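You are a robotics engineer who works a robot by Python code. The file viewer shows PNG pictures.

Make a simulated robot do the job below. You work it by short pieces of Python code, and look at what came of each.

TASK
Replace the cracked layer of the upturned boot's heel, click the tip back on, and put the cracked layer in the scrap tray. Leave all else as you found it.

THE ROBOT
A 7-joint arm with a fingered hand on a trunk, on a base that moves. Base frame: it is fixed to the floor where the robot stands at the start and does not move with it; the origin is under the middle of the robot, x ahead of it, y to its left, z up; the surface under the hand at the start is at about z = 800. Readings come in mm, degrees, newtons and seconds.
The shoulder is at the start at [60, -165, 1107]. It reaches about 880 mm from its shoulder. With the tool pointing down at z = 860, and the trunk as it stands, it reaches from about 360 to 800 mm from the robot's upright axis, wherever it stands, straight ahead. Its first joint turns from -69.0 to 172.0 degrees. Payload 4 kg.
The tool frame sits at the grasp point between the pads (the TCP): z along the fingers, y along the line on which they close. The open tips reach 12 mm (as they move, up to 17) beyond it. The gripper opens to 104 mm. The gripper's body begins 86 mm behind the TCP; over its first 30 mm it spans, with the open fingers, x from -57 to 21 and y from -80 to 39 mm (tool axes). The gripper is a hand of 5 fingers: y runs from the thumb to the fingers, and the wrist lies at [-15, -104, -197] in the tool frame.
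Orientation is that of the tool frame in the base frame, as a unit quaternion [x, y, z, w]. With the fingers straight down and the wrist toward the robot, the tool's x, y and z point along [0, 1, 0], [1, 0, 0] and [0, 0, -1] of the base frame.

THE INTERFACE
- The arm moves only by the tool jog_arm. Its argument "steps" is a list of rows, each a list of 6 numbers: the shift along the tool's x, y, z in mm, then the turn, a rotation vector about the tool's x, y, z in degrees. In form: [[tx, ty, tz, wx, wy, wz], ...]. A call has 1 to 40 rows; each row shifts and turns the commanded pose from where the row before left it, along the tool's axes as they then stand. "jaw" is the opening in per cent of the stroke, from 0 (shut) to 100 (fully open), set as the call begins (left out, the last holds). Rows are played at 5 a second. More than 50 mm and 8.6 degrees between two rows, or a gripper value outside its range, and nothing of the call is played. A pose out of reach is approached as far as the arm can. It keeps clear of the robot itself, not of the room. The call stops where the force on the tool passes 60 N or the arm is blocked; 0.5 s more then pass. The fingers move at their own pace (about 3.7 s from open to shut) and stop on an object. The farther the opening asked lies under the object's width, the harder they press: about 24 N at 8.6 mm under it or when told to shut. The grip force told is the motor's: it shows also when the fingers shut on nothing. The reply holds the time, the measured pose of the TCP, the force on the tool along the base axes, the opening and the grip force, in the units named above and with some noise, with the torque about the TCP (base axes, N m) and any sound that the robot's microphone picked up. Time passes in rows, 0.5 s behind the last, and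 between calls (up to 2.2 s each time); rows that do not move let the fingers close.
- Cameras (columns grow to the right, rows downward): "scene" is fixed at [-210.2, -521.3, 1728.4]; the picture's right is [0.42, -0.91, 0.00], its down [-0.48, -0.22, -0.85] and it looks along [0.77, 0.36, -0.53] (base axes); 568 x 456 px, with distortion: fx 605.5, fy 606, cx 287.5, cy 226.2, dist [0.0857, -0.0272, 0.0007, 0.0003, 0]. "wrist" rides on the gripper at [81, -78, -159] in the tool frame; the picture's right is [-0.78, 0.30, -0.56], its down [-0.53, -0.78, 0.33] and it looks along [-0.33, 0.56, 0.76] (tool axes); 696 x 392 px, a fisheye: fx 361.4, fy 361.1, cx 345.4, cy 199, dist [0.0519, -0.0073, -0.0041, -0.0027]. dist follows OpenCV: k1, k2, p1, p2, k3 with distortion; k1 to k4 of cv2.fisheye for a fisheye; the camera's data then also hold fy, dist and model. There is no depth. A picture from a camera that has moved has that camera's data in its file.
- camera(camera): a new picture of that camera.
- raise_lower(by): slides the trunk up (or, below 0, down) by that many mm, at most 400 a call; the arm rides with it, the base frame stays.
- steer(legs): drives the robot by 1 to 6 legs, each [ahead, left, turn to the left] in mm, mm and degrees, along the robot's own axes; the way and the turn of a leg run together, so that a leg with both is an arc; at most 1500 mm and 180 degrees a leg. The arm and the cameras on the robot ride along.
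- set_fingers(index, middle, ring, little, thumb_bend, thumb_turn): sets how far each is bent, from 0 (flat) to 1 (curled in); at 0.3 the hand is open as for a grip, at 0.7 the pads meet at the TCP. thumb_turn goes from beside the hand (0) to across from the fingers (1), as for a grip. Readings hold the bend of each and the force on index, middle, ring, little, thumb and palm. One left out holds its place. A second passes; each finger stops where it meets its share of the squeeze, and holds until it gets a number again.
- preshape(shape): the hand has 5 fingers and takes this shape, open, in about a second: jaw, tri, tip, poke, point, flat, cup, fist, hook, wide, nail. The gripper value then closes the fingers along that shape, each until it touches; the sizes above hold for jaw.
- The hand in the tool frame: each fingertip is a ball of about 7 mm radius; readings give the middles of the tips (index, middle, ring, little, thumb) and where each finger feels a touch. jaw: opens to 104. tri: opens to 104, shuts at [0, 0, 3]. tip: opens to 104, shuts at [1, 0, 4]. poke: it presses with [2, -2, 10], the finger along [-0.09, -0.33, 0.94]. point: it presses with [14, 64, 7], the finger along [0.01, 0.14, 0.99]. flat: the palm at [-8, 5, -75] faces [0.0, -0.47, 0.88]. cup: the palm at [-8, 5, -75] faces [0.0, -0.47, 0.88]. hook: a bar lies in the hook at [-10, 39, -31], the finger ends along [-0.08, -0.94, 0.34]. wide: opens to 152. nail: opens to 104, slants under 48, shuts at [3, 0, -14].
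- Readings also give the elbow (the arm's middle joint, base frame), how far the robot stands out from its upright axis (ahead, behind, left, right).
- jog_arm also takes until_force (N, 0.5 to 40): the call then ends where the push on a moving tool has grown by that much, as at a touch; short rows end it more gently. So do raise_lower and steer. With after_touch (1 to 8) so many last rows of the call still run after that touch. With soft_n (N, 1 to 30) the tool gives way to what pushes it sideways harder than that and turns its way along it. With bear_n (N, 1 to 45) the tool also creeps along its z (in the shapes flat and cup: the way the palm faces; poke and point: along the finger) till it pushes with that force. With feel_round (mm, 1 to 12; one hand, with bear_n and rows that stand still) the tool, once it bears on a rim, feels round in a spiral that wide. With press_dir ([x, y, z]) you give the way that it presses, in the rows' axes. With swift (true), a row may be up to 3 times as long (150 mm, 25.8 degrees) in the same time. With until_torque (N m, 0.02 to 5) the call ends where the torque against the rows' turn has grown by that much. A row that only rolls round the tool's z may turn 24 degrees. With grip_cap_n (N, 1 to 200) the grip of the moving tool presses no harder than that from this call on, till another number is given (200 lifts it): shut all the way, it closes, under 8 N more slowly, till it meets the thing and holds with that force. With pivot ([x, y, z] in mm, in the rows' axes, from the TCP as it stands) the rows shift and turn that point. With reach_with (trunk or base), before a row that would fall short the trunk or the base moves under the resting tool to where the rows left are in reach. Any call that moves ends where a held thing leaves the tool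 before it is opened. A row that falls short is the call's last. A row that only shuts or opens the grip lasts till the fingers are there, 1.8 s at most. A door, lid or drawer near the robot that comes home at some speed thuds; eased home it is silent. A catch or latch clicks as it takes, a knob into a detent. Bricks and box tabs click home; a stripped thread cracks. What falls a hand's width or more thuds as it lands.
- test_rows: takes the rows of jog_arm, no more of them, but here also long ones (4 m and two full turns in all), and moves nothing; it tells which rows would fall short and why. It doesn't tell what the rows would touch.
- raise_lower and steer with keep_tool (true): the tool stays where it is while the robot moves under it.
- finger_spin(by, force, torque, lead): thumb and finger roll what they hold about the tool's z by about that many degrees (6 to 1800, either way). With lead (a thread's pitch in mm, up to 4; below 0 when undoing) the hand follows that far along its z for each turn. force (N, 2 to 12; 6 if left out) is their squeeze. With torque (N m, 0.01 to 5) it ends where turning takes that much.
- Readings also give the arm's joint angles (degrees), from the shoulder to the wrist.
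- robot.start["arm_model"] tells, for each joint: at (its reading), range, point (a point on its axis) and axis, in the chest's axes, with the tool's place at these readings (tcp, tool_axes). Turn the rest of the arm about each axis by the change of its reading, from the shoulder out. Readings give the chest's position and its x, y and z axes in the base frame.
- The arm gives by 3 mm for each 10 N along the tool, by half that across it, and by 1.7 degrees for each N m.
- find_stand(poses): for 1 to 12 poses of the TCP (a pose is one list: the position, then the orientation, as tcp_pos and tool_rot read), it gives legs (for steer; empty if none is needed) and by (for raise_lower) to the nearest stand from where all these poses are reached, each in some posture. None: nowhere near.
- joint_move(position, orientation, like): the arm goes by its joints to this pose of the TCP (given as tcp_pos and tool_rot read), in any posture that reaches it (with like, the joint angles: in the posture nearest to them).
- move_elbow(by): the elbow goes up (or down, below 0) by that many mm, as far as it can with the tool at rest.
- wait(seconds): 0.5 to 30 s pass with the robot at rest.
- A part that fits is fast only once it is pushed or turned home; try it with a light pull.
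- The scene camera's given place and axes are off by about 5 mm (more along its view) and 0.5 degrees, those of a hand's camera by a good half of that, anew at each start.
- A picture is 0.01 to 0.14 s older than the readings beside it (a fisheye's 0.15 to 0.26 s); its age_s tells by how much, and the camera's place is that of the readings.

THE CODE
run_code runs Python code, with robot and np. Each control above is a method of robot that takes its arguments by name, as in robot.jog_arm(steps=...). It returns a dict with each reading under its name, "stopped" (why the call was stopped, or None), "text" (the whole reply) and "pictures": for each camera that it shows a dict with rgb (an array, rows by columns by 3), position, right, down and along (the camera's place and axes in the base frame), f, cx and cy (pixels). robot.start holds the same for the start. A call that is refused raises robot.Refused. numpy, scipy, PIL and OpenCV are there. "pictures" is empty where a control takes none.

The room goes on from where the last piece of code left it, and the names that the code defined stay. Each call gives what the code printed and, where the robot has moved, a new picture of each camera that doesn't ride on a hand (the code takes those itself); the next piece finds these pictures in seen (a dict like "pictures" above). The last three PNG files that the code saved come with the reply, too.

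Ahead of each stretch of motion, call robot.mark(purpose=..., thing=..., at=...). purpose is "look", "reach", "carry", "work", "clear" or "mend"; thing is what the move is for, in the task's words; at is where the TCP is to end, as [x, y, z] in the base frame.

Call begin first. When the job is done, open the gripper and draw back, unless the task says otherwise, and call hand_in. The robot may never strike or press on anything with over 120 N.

Request:
begin()

```text
The code runs in /workdir/runs/start0.
time_s: 0.0
tcp_pos: [430.9, -296.6, 1194.7]
tool_rot: [0.707, 0.707, 0.001, -0.001]
wrist_force: [0.1, -0.3, 0.2]
ft_torque: [-0.01, 0.03, -0.01]
width: 103.5
gripper_force: 0.0
shape: jaw
bend: [0.3, 0.3, 0.3, 0.3, 0.3, 0.97]
finger forces: [0.0, 0.0, 0.0, 0.0, 0.0, 0.0]
fingertips: [[5.6, 57.6, 3.0], [-11.7, 58.9, 4.4], [-28.1, 59.1, 0.9], [-42.6, 56.7, -19.7], [0.0, -60.0, 2.0]]
joint angles: [8.0, 123.1, 23.2, 109.3, 114.7, -72.3, 30.2]
elbow: [52.3, -445.2, 1300.2]
trunk travel left (down, up): [-602.0, 308.0]
robot x, y, heading: [-2.0, -0.5, 0.1]
stands out: [507.0, 240.0, 240.0, 530.0]
chest position: [0.5, -4.0, 1107.5]
chest axes: [[1.0, 0.0, -0.0011], [0.0, 1.0, 0.0034], [0.0011, -0.0034, 1.0]]
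at 0 s; pictures: scene
```

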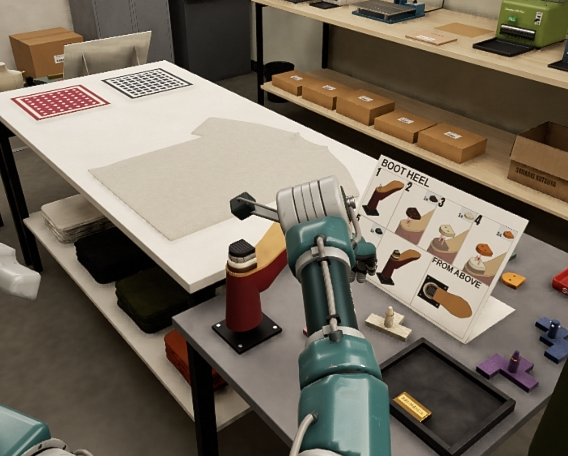

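```python
from PIL import Image
import cv2, json
print({k:v for k,v in robot.start.items() if k not in('pictures',)})
s=robot.camera(camera='scene'); w=robot.camera(camera='wrist')
S=s['pictures']['scene']; W=w['pictures']['wrist']
print({k:v for k,v in S.items() if k!='rgb'}); print({k:v for k,v in W.items() if k!='rgb'})
def save(p,name,sc=2,box=None):
    im=Image.fromarray(np.asarray(p['rgb'] if isinstance(p,dict) else p).astype(np.uint8))
    if box: im=im.crop(box)
    im=im.resize((int(im.width*sc),int(im.height*sc)),Image.BICUBIC); im.save(name)
save(S,'s.png',2.5); save(W,'w.png',2); save(S,'card.png',6,(350,145,540,345))
```

```text
{'stopped': None, 'text': 'time_s: 0.0\ntcp_pos: [430.9, -296.6, 1194.7]\ntool_rot: [0.707, 0.707, 0.001, -0.001]\nwrist_force: [0.1, -0.3, 0.2]\nft_torque: [-0.01, 0.03, -0.01]\nwidth: 103.5\ngripper_force: 0.0\nshape: jaw\nbend: [0.3, 0.3, 0.3, 0.3, 0.3, 0.97]\nfinger forces: [0.0, 0.0, 0.0, 0.0, 0.0, 0.0]\nfingertips: [[5.6, 57.6, 3.0], [-11.7, 58.9, 4.4], [-28.1, 59.1, 0.9], [-42.6, 56.7, -19.7], [0.0, -60.0, 2.0]]\njoint angles: [8.0, 123.1, 23.2, 109.3, 114.7, -72.3, 30.2]\nelbow: [52.3, -445.2, 1300.2]\ntrunk travel left (down, up): [-602.0, 308.0]\nrobot x, y, heading: [-2.0, -0.5, 0.1]\nstands out: [507.0, 240.0, 240.0, 530.0]\nchest position: [0.5, -4.0, 1107.5]\nchest axes: [[1.0, 0.0, -0.0011], [0.0, 1.0, 0.0034], [0.0011, -0.0034, 1.0]]', 'time_s': 0.0, 'tcp_pos': [430.9, -296.6, 1194.7], 'tool_rot': [0.707, 0.707, 0.001, -0.001], 'wrist_force': [0.1, -0.3, 0.2], 'ft_torque': [-0.01, 0.03, -0.01], 'width': 103.5, 'gripper_force': 0.0, 'shape': 'jaw', 'bend': [0.3, 0.3, 0.3, 0.3, 0.3, 0.97], 'finger forces': [0.0, 0.0, 0.0, 0.0, 0.0, 0.0], 'fingertips': [[5.6, 57.6, 3.0], [-11.7, 58.9, 4.4], [-28.1, 59.1, 0.9], [-42.6,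 56.7, -19.7], [0.0, -60.0, 2.0]], 'joint angles': [8.0, 123.1, 23.2, 109.3, 114.7, -72.3, 30.2], 'elbow': [52.3, -445.2, 1300.2], 'trunk travel left (down, up)': [-602.0, 308.0], 'robot x, y, heading': [-2.0, -0.5, 0.1], 'stands out': [507.0, 240.0, 240.0, 530.0], 'chest position': [0.5, -4.0, 1107.5], 'chest axes': [[1.0, 0.0, -0.0011], [0.0, 1.0, 0.0034], [0.0011, -0.0034, 1.0]], 'arm_model': {'at': [7.99, 123.1, 23.21, 109.26, 114.68, -72.25, 30.22], 'range': [[-66.0, 170.0], [-23.0, 147.0], [-147.0, 147.0], [2.0, 144.0], [-164.0, 164.0], [-115.0, 115.0], [-172.0, 172.0]], 'point': [[58.8, -91.3, 0.3], [58.8, -161.2, 0.5], [51.0, -246.5, 56.0], [50.0, -441.1, 194.4], [140.4, -406.3, 233.3], [323.3, -301.7, 287.7], [356.5, -302.0, 243.8]], 'axis': [[0.0, -1.0, 0.0034], [-0.9901, -0.0005, -0.1402], [-0.0765, -0.8359, 0.5436], [-0.4981, 0.5043, 0.7054], [0.8406, 0.4804, 0.2501], [0.4013, -0.8626, 0.3081], [0.6027, -0.0047, -0.798]], 'slides': [False, False, False, False, False, False, False], 'tcp': [428.0, -287.9, 90.5], 'tool_axes': [[0.0005, 1.0, -0.0055], [1.0, -0.0004, 0.0011], [0.0011, -0.0055, -1.0]]}}
{'position': array([-210.2, -521.3, 1728.4]), 'right': array([ 0.4191, -0.908 ,  0.    ]), 'down': array([-0.4821, -0.2225, -0.8474]), 'along': array([ 0.7694,  0.3551, -0.531 ]), 'f': 605.5, 'cx': 287.5, 'cy': 226.2, 'fy': 606.0, 'dist': array([ 0.0857, -0.0272,  0.0007,  0.0003,  0.    ]), 'model': 'radial', 'age_s': 0.105}
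{'position': array([ 353.2, -216.2, 1354.9]), 'right': array([ 0.2956, -0.7764,  0.5566]), 'down': array([-0.7774, -0.534 , -0.3322]), 'along': array([ 0.5552, -0.3345, -0.7615]), 'f': 361.4, 'cx': 345.4, 'cy': 199.0, 'fy': 361.1, 'dist': array([ 0.0519, -0.0073, -0.0041, -0.0027]), 'model': 'fisheye', 'age_s': 0.258}
at 0 s; pictures: s.png, w.png, card.png
```

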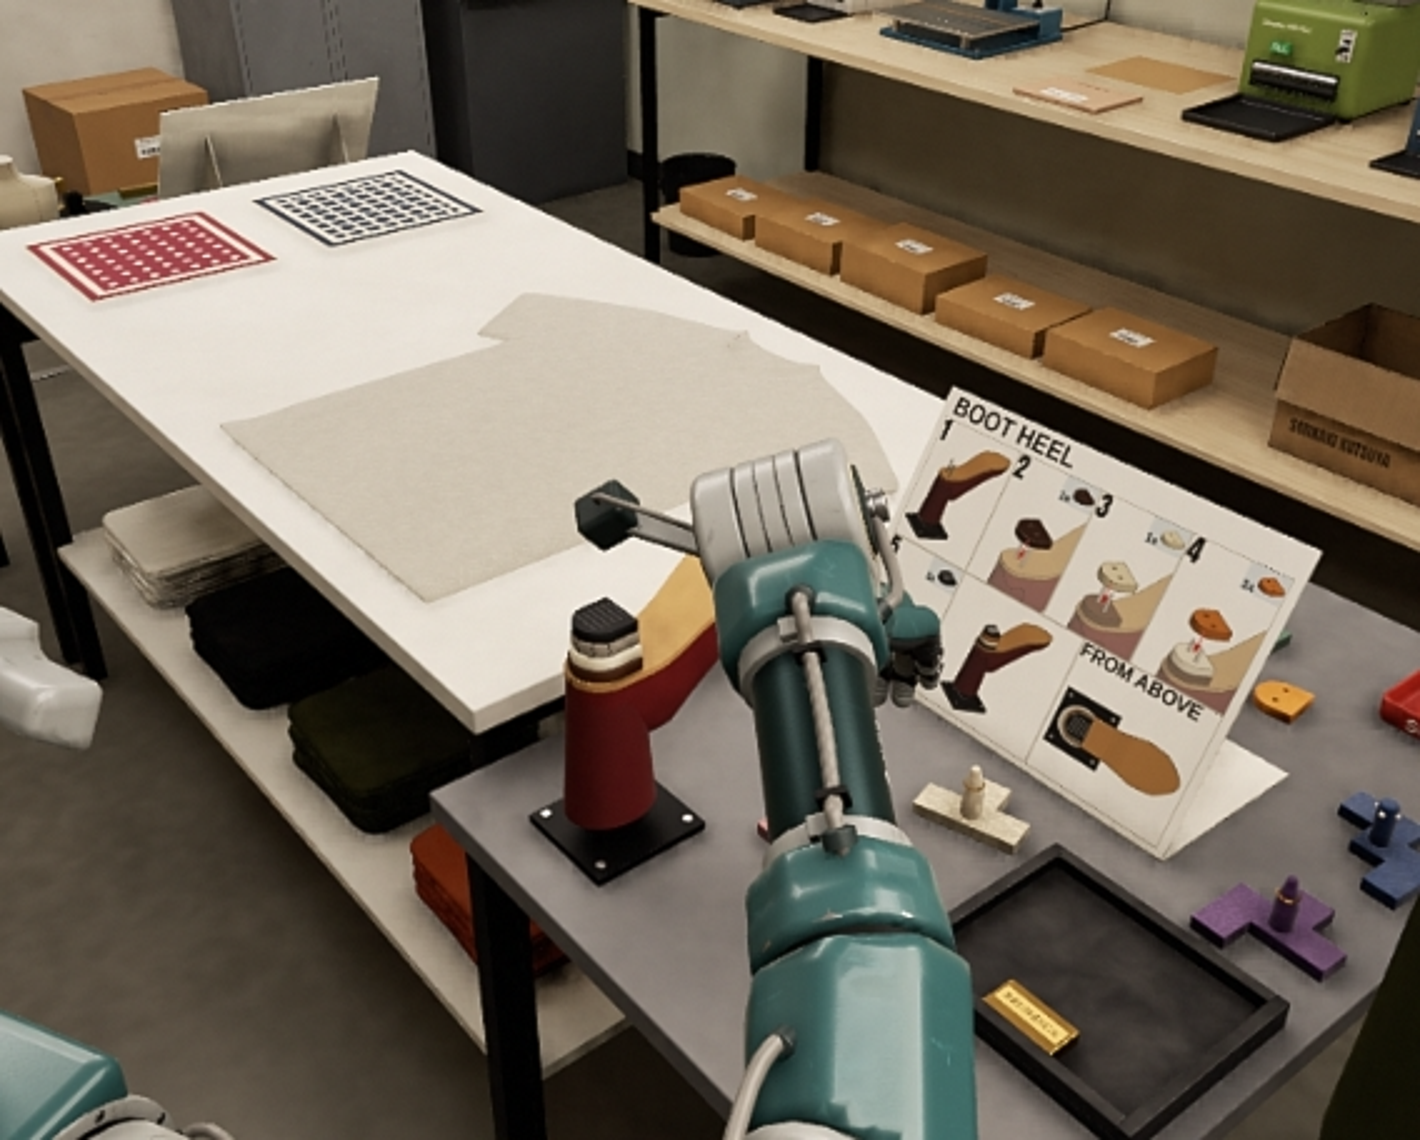

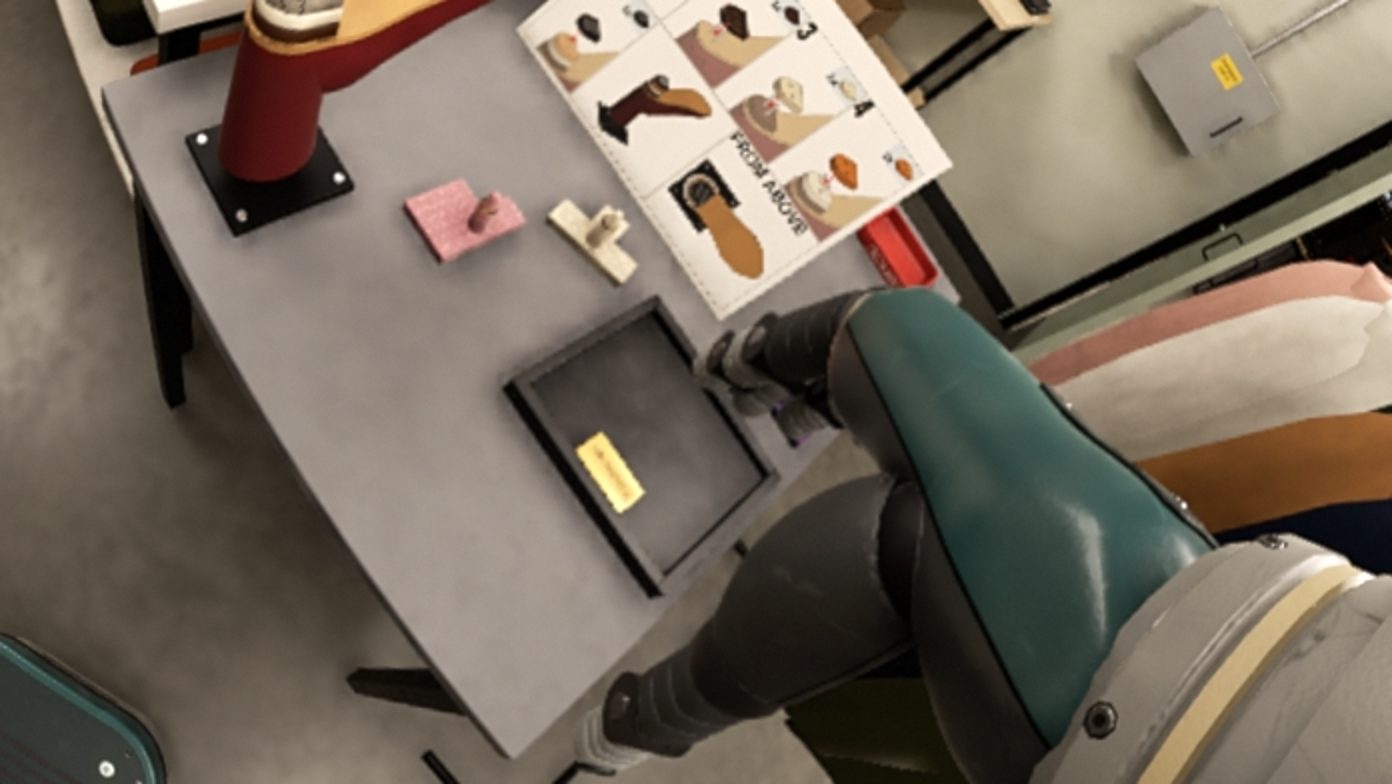

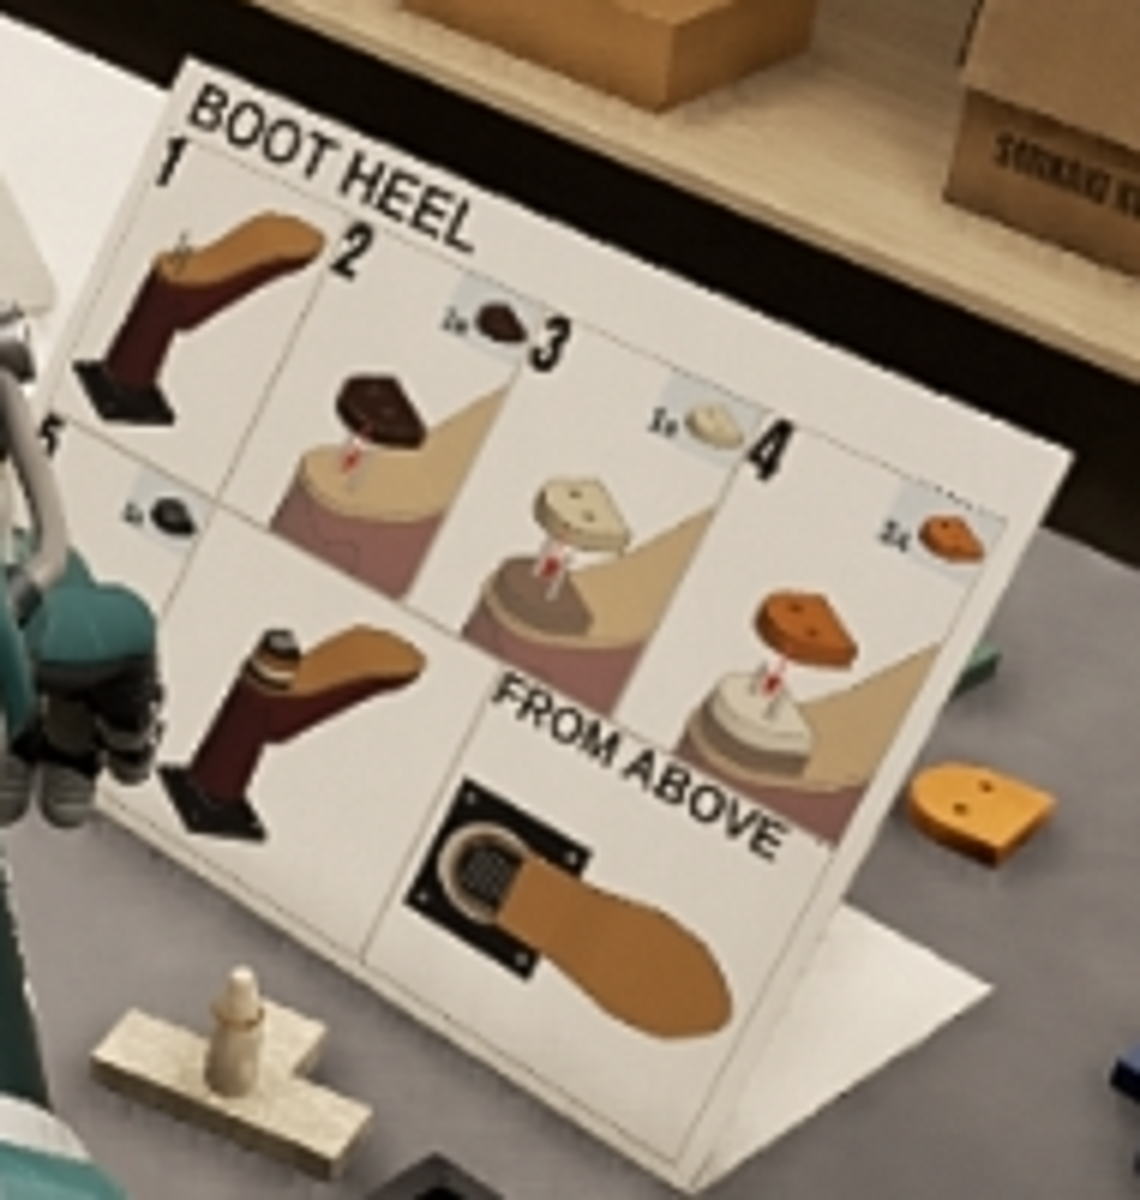

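```python
def avg(cam,n=6):
    ps=[robot.camera(camera=cam)['pictures'][cam] for i in range(n)]
    p=dict(ps[-1]); p['rgb']=np.mean([np.asarray(q['rgb']).astype(float) for q in ps],0)
    for k in ('position','right','down','along'): p[k]=np.mean([q[k] for q in ps],0)
    return p
S0=avg('scene'); W0=avg('wrist')
save(S0,'a.png',12,(210,220,300,300)); save(S0,'b.png',8,(468,230,568,400)); 
save(W0,'c.png',8,(400,80,520,180))
print(robot.camera(camera='scene')['text'])
```

```text
taken
at 0 s; pictures: a.png, b.png, c.png
```

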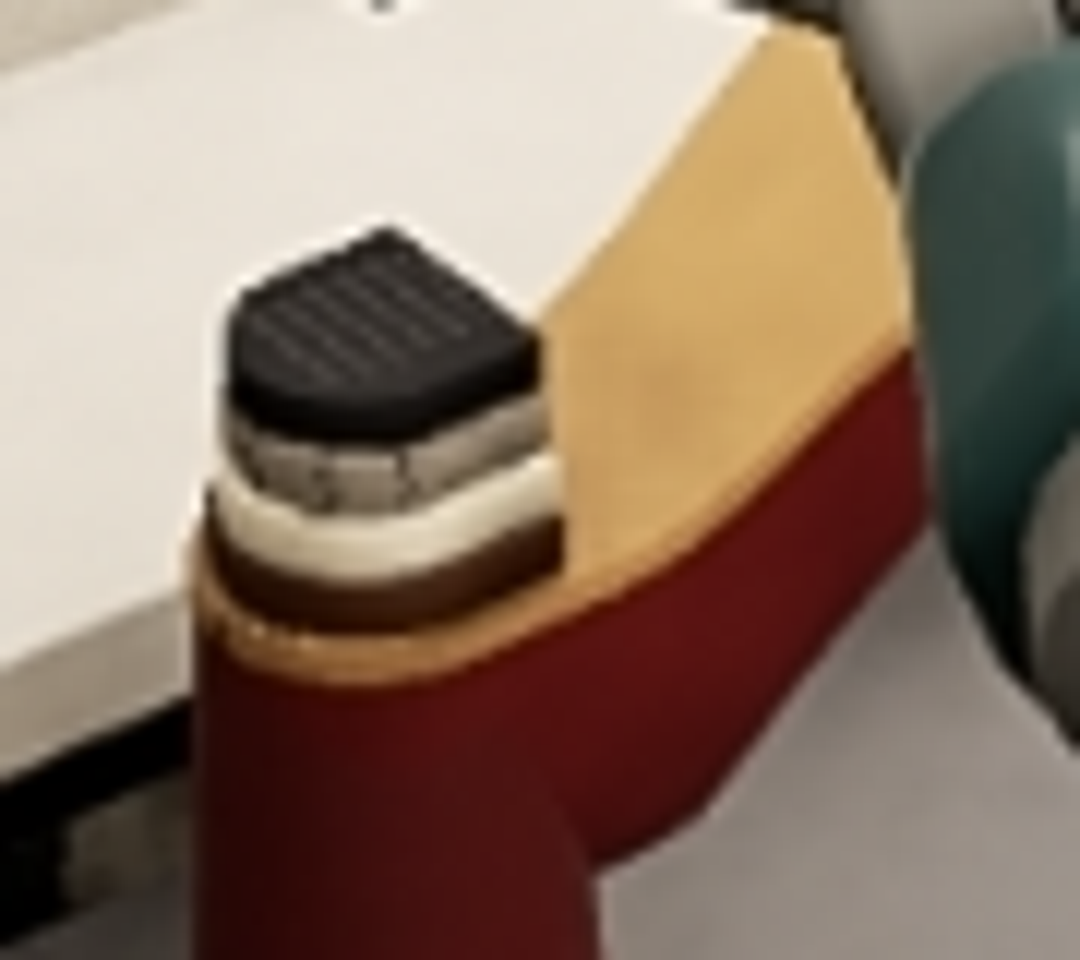

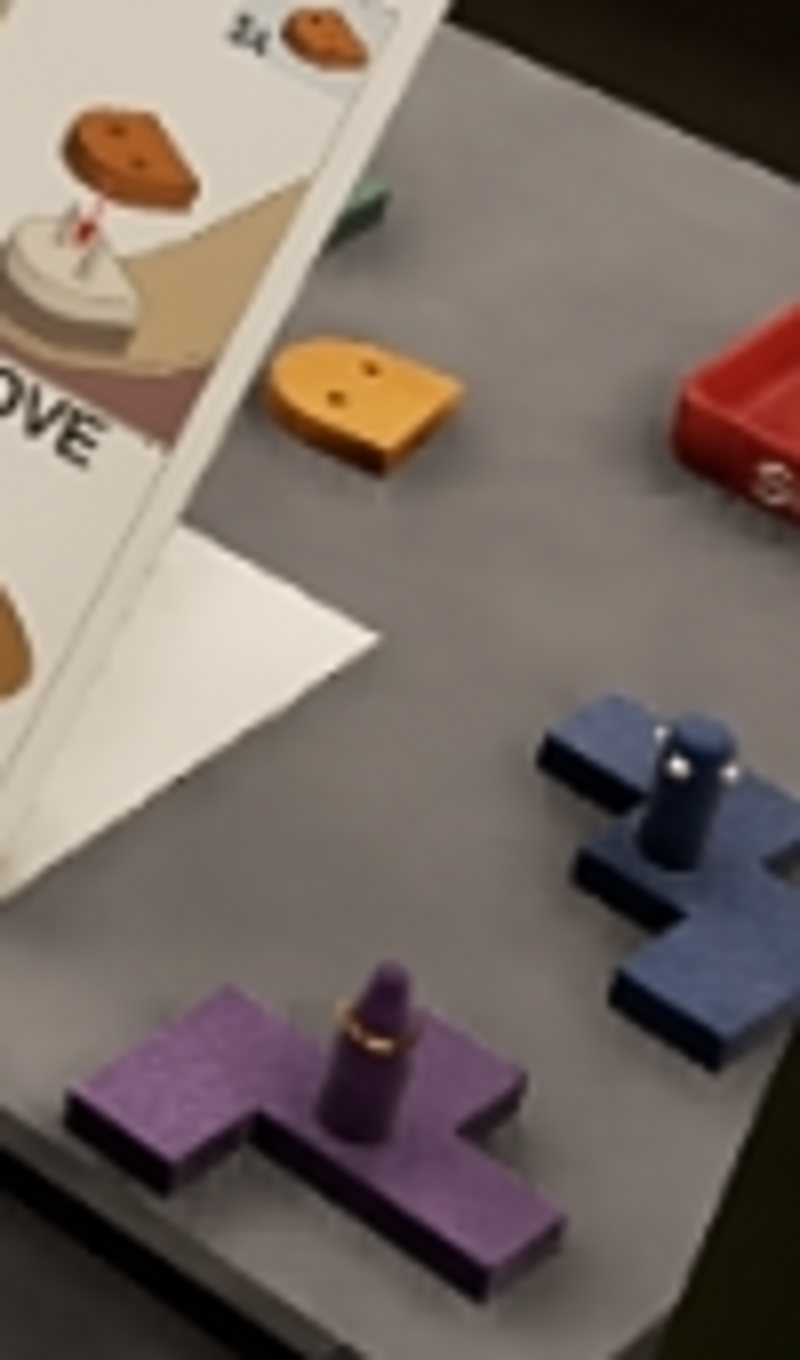

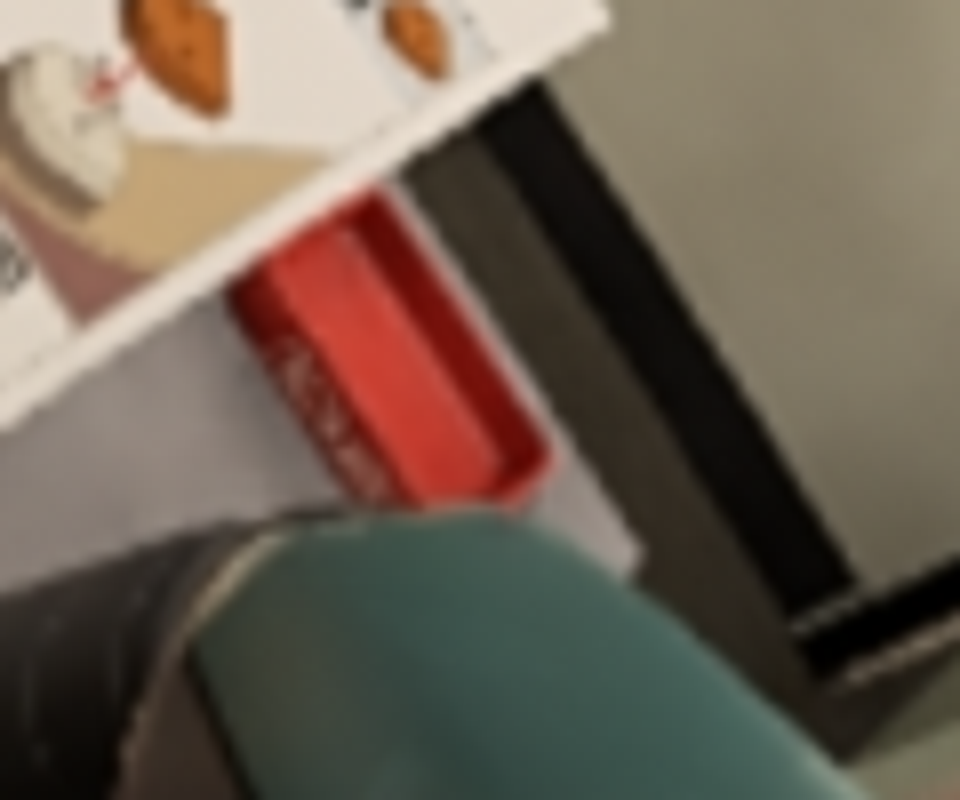

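```python
from scipy.spatial.transform import Rotation as Rot
np.set_printoptions(precision=2,suppress=True,linewidth=160)
def Kd(p): return np.array([[p['f'],0,p['cx']],[0,p['fy'],p['cy']],[0,0,1.]]),np.array(p['dist'],float)
def Rc(p):
    R=np.array([p['right'],p['down'],p['along']],float).T
    u,_,vt=np.linalg.svd(R); return u@vt
def ray(p,u,v):
    K,d=Kd(p); x=np.array([[[u,v]]],float)
    n=(cv2.fisheye.undistortPoints(x,K,d) if p['model']=='fisheye' else cv2.undistortPoints(x,K,d))[0,0]
    r=Rc(p)@np.array([n[0],n[1],1]); return np.array(p['position'],float),r/np.linalg.norm(r)
def onz(p,u,v,z):
    o,r=ray(p,u,v); return o+r*(z-o[2])/r[2]
def proj(p,P):
    K,d=Kd(p); X=(np.atleast_2d(np.array(P,float))-p['position'])@Rc(p)
    if p['model']=='fisheye':
        rr=np.hypot(X[:,0],X[:,1]); th=np.arctan2(rr,X[:,2]); td=th*(1+d[0]*th**2+d[1]*th**4+d[2]*th**6+d[3]*th**8)
        return np.c_[K[0,0]*td*X[:,0]/rr+K[0,2],K[1,1]*td*X[:,1]/rr+K[1,2]]
    return cv2.projectPoints(X,np.zeros(3),np.zeros(3),K,d)[0][:,0]
def tri(*obs):
    A=np.zeros((3,3));b=np.zeros(3);rs=[]
    for p,u,v in obs:
        o,r=ray(p,u,v); M=np.eye(3)-np.outer(r,r);A+=M;b+=M@o;rs.append((o,M))
    X=np.linalg.solve(A,b); return X,[round(float(np.linalg.norm(M@(X-o))),1) for o,M in rs]
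def s_(u,v,sc=2.5,o=(0,0)): return (S0,(u+.5)/sc-.5+o[0],(v+.5)/sc-.5+o[1])
def w_(u,v,sc=2,o=(0,0)): return (W0,(u+.5)/sc-.5+o[0],(v+.5)/sc-.5+o[1])
for n,a,b in [('screw1',(547,813),(202,139)),('screw2',(601,865),(241,216)),('screw3',(688,818),(339,178)),('tablecorner',(431,793),(104,85)),('cardBR',(1164,858),(721,319)),('cardTR',(1322,551),(952,165)),('trayfar',(1057,845),(657,296)),('trayR',(1289,1008),(779,475)),('peg',(975,768),(620,213))]:
    print(n,*tri(s_(*a),w_(*b)))
print('spare',onz(*s_(1283,695),808)); print('scrap',onz(*s_(1382,718),800), onz(*w_(935,275),825),onz(*w_(895,208),825))
print('cardTL',onz(*s_(950,387),1020))
save(W0,'c.png',10,(100,0,200,60))
```

```text
screw1 [698.3   70.5  785.12] [3.6, 3.6]
screw2 [651.59 -13.19 794.05] [4.3, 4.3]
screw3 [735.53 -58.08 799.07] [4.6, 4.6]
tablecorner [702.42 206.1  757.24] [2.4, 2.4]
cardBR [ 863.82 -456.62  801.99] [3.1, 3.1]
cardTR [ 987.86 -520.43 1062.59] [0.8, 0.8]
trayfar [ 815.6  -372.53  824.43] [3.8, 3.8]
trayR [ 727.07 -575.13  811.9 ] [4.3, 4.3]
peg [ 830.7  -291.24  870.82] [4.4, 4.4]
spare [1139.83 -517.49  808.  ]
scrap [1153.4  -608.68  800.  ] [1187.39 -751.85  825.  ] [1249.61 -651.57  825.  ]
cardTL [1252.42 -121.02 1020.  ]
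at 0 s; pictures: c.png
```

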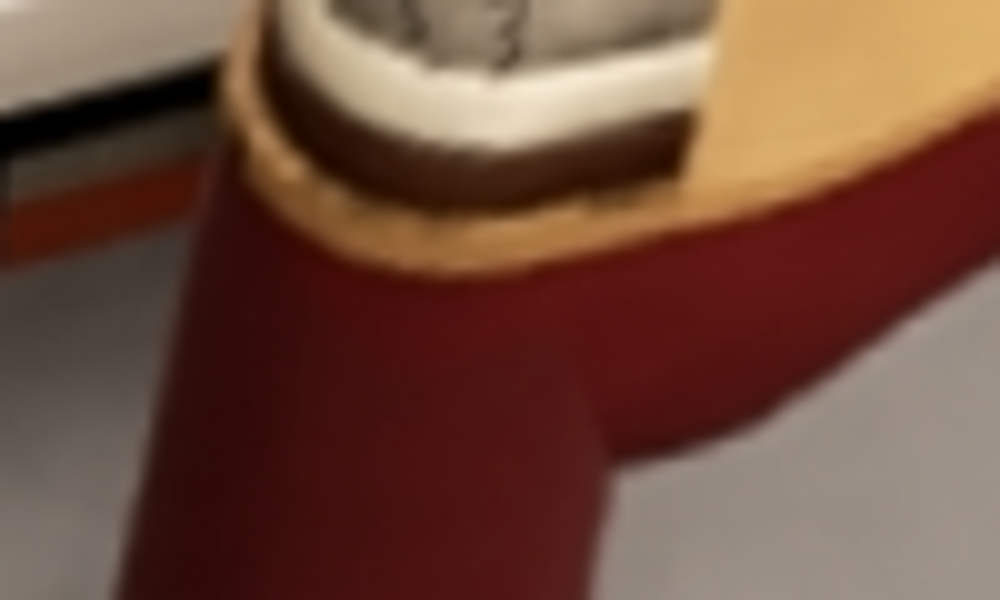

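```python
for n,a,b,z in [('screw1',(547,813),(202,139),809),('screw2',(601,865),(241,216),809),('screw3',(688,818),(339,178),809),('tablecorner',(431,793),(104,85),800),('cardBR',(1164,858),(721,319),800),('trayfar',(1057,845),(657,296),822),('trayR',(1289,1008),(779,475),822)]:
    print(n,onz(*s_(*a),z),onz(*w_(*b),z))
print('table near R',onz(*w_(509,757),800),'far R',onz(*w_(960,298),800))
print('table far',onz(*s_(1312,583),800),onz(*s_(1419,632),800),'right edge',onz(*s_(1419,890),800),onz(*s_(1385,975),800),onz(*s_(1190,1139),800))
print('card foot',onz(*s_(1288,774),800),onz(*s_(1228,738),800), 'cardBL',onz(*w_(517,32),800))
print('white table',onz(*s_(473,712),800),onz(*s_(473,712),880),onz(*s_(0,280),850))
def ortho(p,z,x0,x1,y0,y1,res):
    xs=np.arange(x1,x0,-res); ys=np.arange(y1,y0,-res)
    X,Y=np.meshgrid(xs,ys,indexing='ij'); P=np.c_[X.ravel(),Y.ravel(),np.full(X.size,z)]
    uv=proj(p,P).reshape(len(xs),len(ys),2).astype(np.float32)
    return cv2.remap(np.asarray(p['rgb']).astype(np.float32),uv[...,0],uv[...,1],cv2.INTER_CUBIC).clip(0,255).astype(np.uint8)
def grid(im,x0,x1,y0,y1,res,st):
    im=im.copy(); ov=im.copy()
    for x in np.arange(np.ceil(x0/st)*st,x1,st):
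        r=int(round((x1-x)/res)); cv2.line(ov,(0,r),(im.shape[1],r),(0,255,255),1); cv2.putText(im,str(int(x)),(2,r-2),0,.4,(0,255,0),1);cv2.putText(ov,str(int(x)),(2,r-2),0,.4,(0,255,0),1)
    for y in np.arange(np.ceil(y0/st)*st,y1,st):
        c=int(round((y1-y)/res)); cv2.line(ov,(c,0),(c,im.shape[0]),(0,255,255),1); cv2.putText(im,str(int(y)),(c+2,12),0,.4,(0,255,0),1);cv2.putText(ov,str(int(y)),(c+2,12),0,.4,(0,255,0),1)
    return cv2.addWeighted(im,.7,ov,.3,0)
def orth(p,z,x0,x1,y0,y1,res,st): return grid(ortho(p,z,x0,x1,y0,y1,res),x0,x1,y0,y1,res,st)
a=(200,1700,-1000,500,1.5,100)
save(orth(S0,800,*a),'a.png',1); save(orth(W0,800,*a),'b.png',1)
a=(-400,1700,-1500,900,2.5,200)
save(np.hstack([orth(S0,0,*a),orth(W0,0,*a)]),'c.png',1)
```

```text
screw1 [674.91  59.25 809.  ] [684.52  54.94 809.  ]
screw2 [636.23 -17.4  809.  ] [645.32 -22.41 809.  ]
screw3 [722.05 -59.71 809.  ] [731.8  -64.38 809.  ]
tablecorner [663.09 176.87 800.  ] [677.03 173.22 800.  ]
cardBR [ 861.54 -455.76  800.  ] [ 869.74 -459.34  800.  ]
trayfar [ 813.03 -371.24  822.  ] [ 822.42 -375.33  822.  ]
trayR [ 711.04 -572.93  822.  ] [ 724.86 -571.81  822.  ]
table near R [ 378.34 -423.95  800.  ] far R [1228.87 -840.85  800.  ]
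table far [1381.69 -518.33  800.  ] [1327.7  -630.76  800.  ] right edge [ 914.73 -655.84  800.  ] [ 801.46 -637.73  800.  ] [ 578.9  -526.01  800.  ]
card foot [1025.84 -537.88  800.  ] [1057.34 -479.24  800.  ] cardBL [1051.51  -86.23  800.  ]
white table [783.24 208.38 800.  ] [697.64 145.5  880.  ] [1348.91 1405.48  850.  ]
at 0 s; pictures: a.png, b.png, c.png
```

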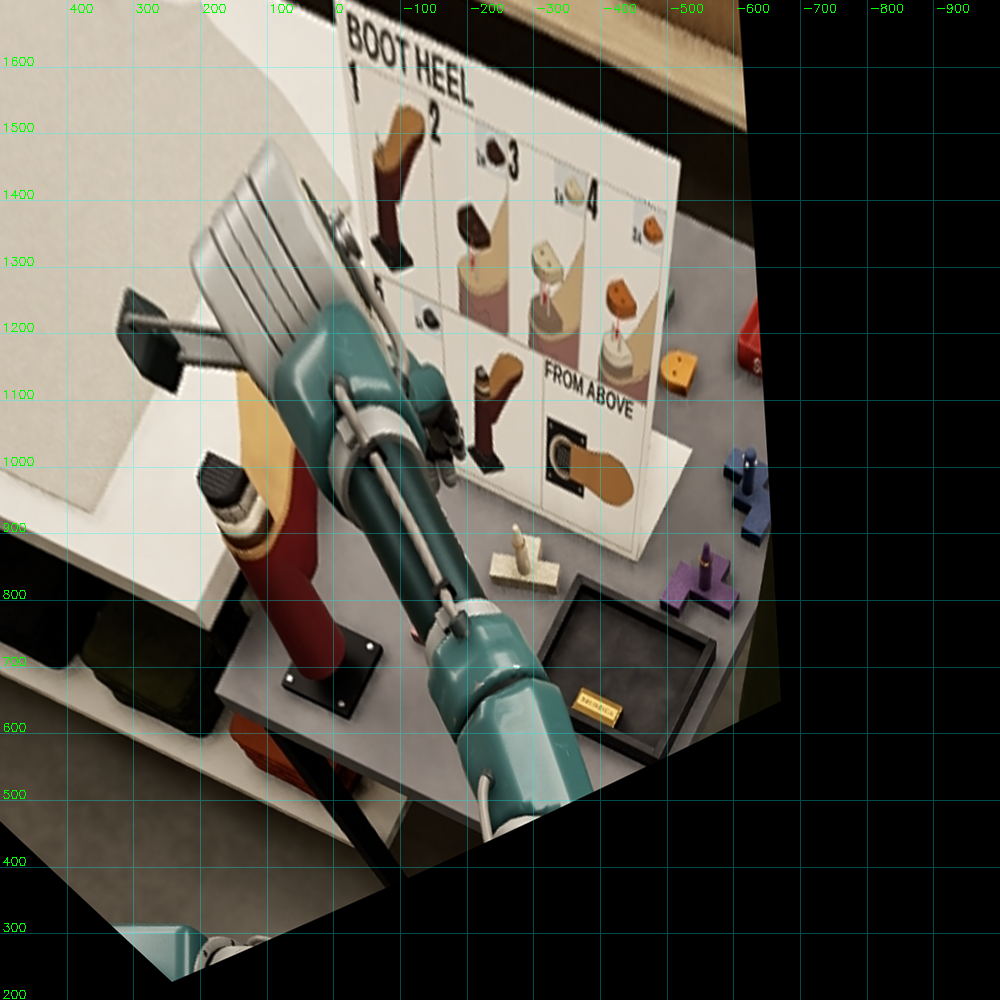

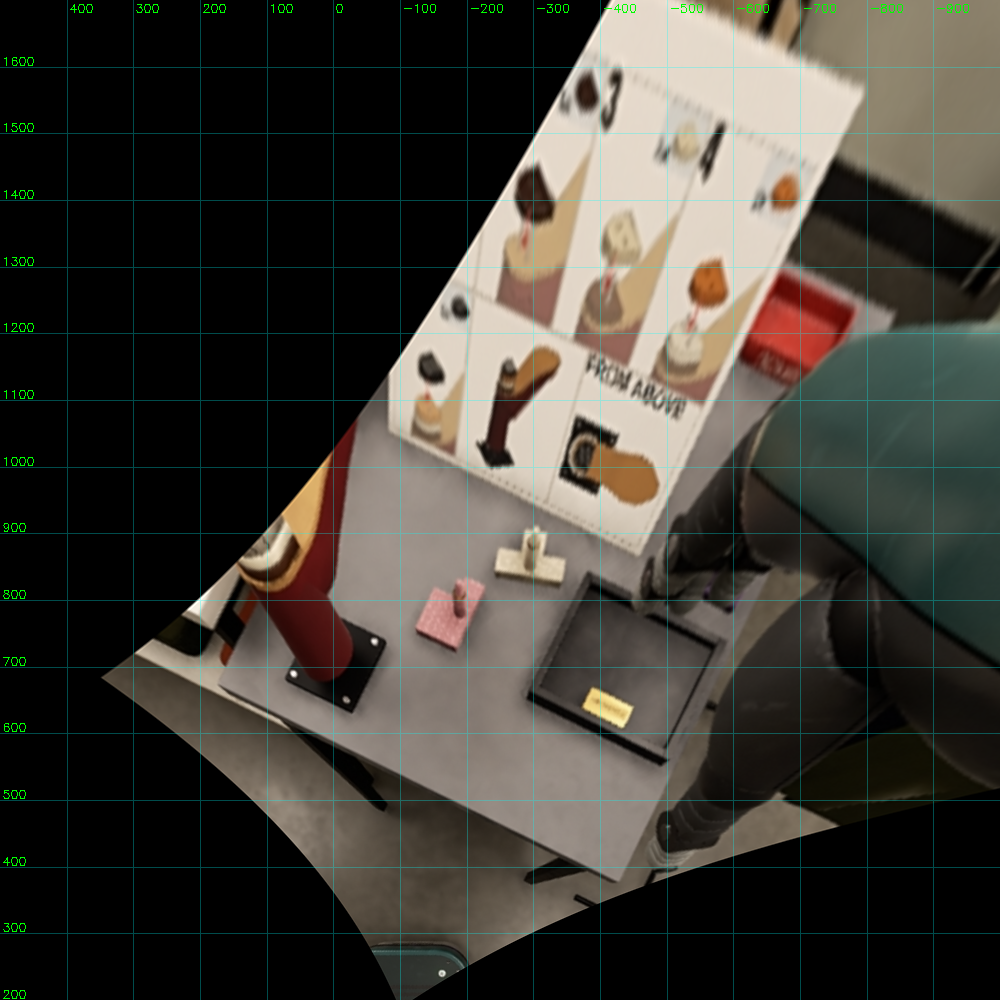

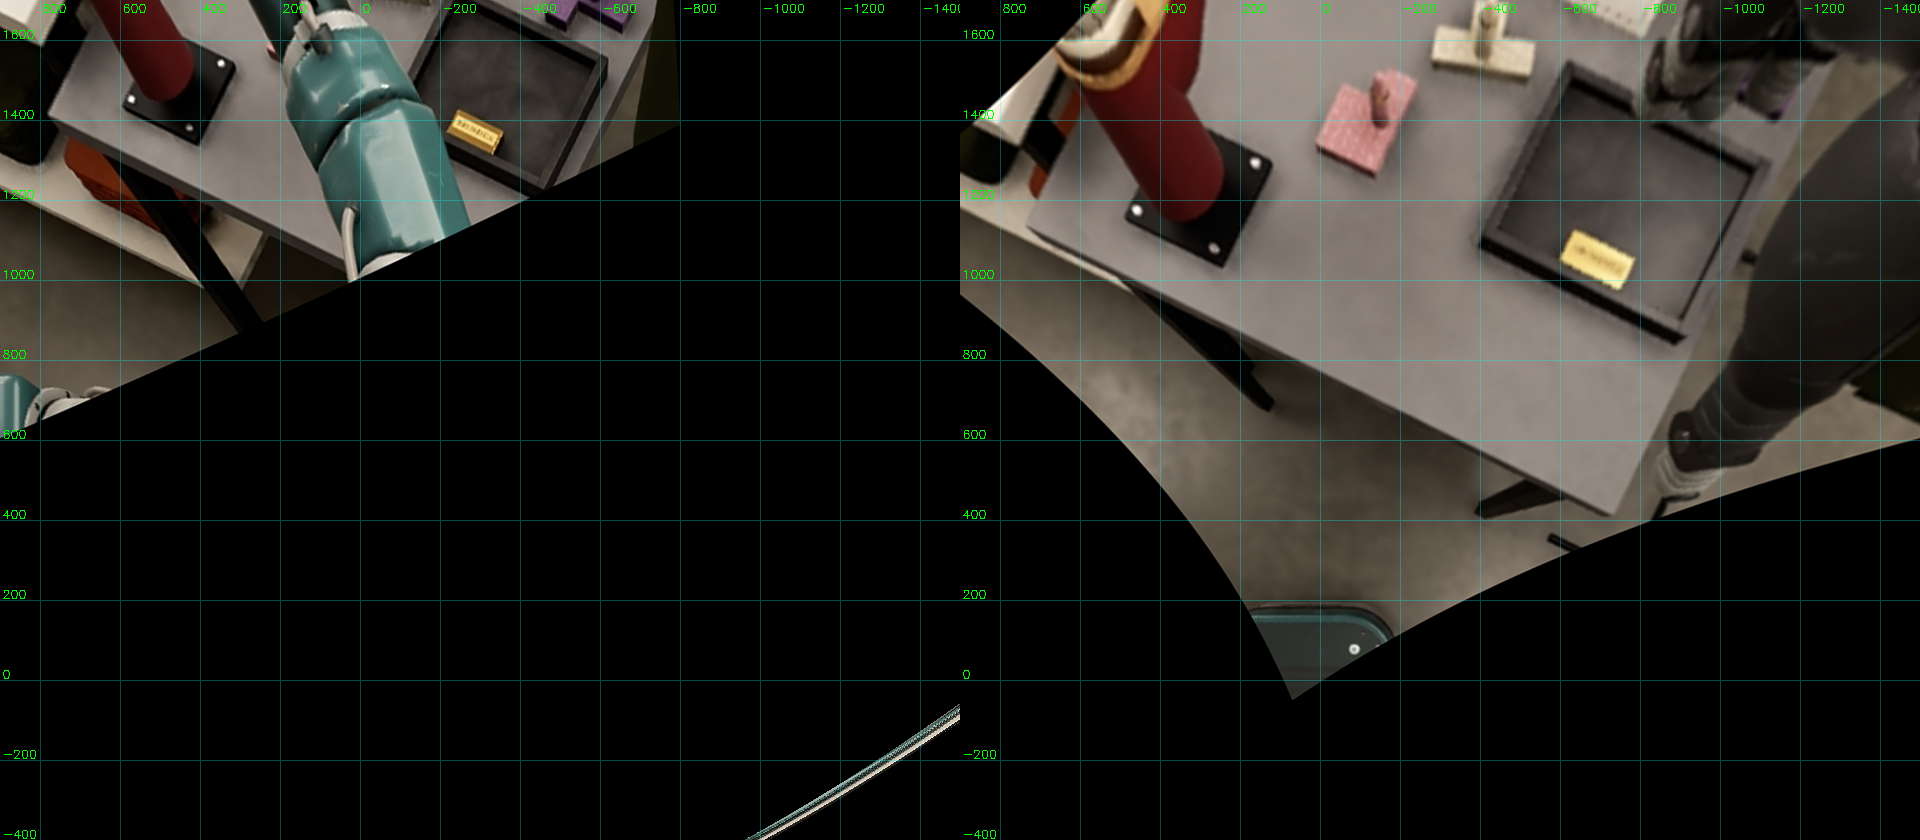

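```python
R0=np.array([[0,1,0],[1,0,0],[0,0,-1.]]).T
def Rt(yaw,pitch=0,roll=0):
    # yaw: heading of tool y; pitch: fingers lean forward (about tool x); roll about tool y
    return Rot.from_euler('z',yaw,degrees=True).as_matrix()@R0@Rot.from_euler('x',-pitch,degrees=True).as_matrix()@Rot.from_euler('y',roll,degrees=True).as_matrix()
def pose(p,R): return [float(x) for x in p]+[float(x) for x in Rot.from_matrix(R).as_quat()]
for n,ps in [('heel',[pose([690,0,1010],Rt(64))]),('heel0',[pose([690,0,1010],Rt(-26))]),('spare',[pose([1140,-517,810],Rt(-26))]),('spare60',[pose([1140,-517,810],Rt(60))]),('spare150',[pose([1140,-517,810],Rt(154))]),('scrap',[pose([1190,-690,850],Rt(-26))]),('scraplean',[pose([1190,-690,850],Rt(-26,40))]),('both',[pose([1140,-517,810],Rt(64)),pose([1190,-690,850],Rt(64))]),('all',[pose([690,0,1010],Rt(64)),pose([1140,-517,810],Rt(64)),pose([1190,-690,850],Rt(64))])]:
    r=robot.find_stand(poses=ps); print(n,r['text'])
def gam(p,g=.6): return (255*(np.asarray(p['rgb'])/255.)**g)
save(gam(W0),'a.png',2.6); save(gam(S0),'b.png',2.6)
```

```text
heel legs: [[75.0, 0.0, 0.0]]
by: 100.0
heel0 legs: [[75.0, 0.0, 0.0]]
by: 0.0
spare legs: [[525.0, -150.0, 0.0], [0.0, 0.0, -15.0]]
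by: 0.0
spare60 legs: None
by: None
spare150 legs: None
by: None
scrap legs: None
by: None
scraplean legs: [[525.0, -150.0, 0.0], [0.0, 0.0, -15.0]]
by: -100.0
both legs: None
by: None
all legs: None
by: None
at 0 s; pictures: scene, a.png, b.png
```

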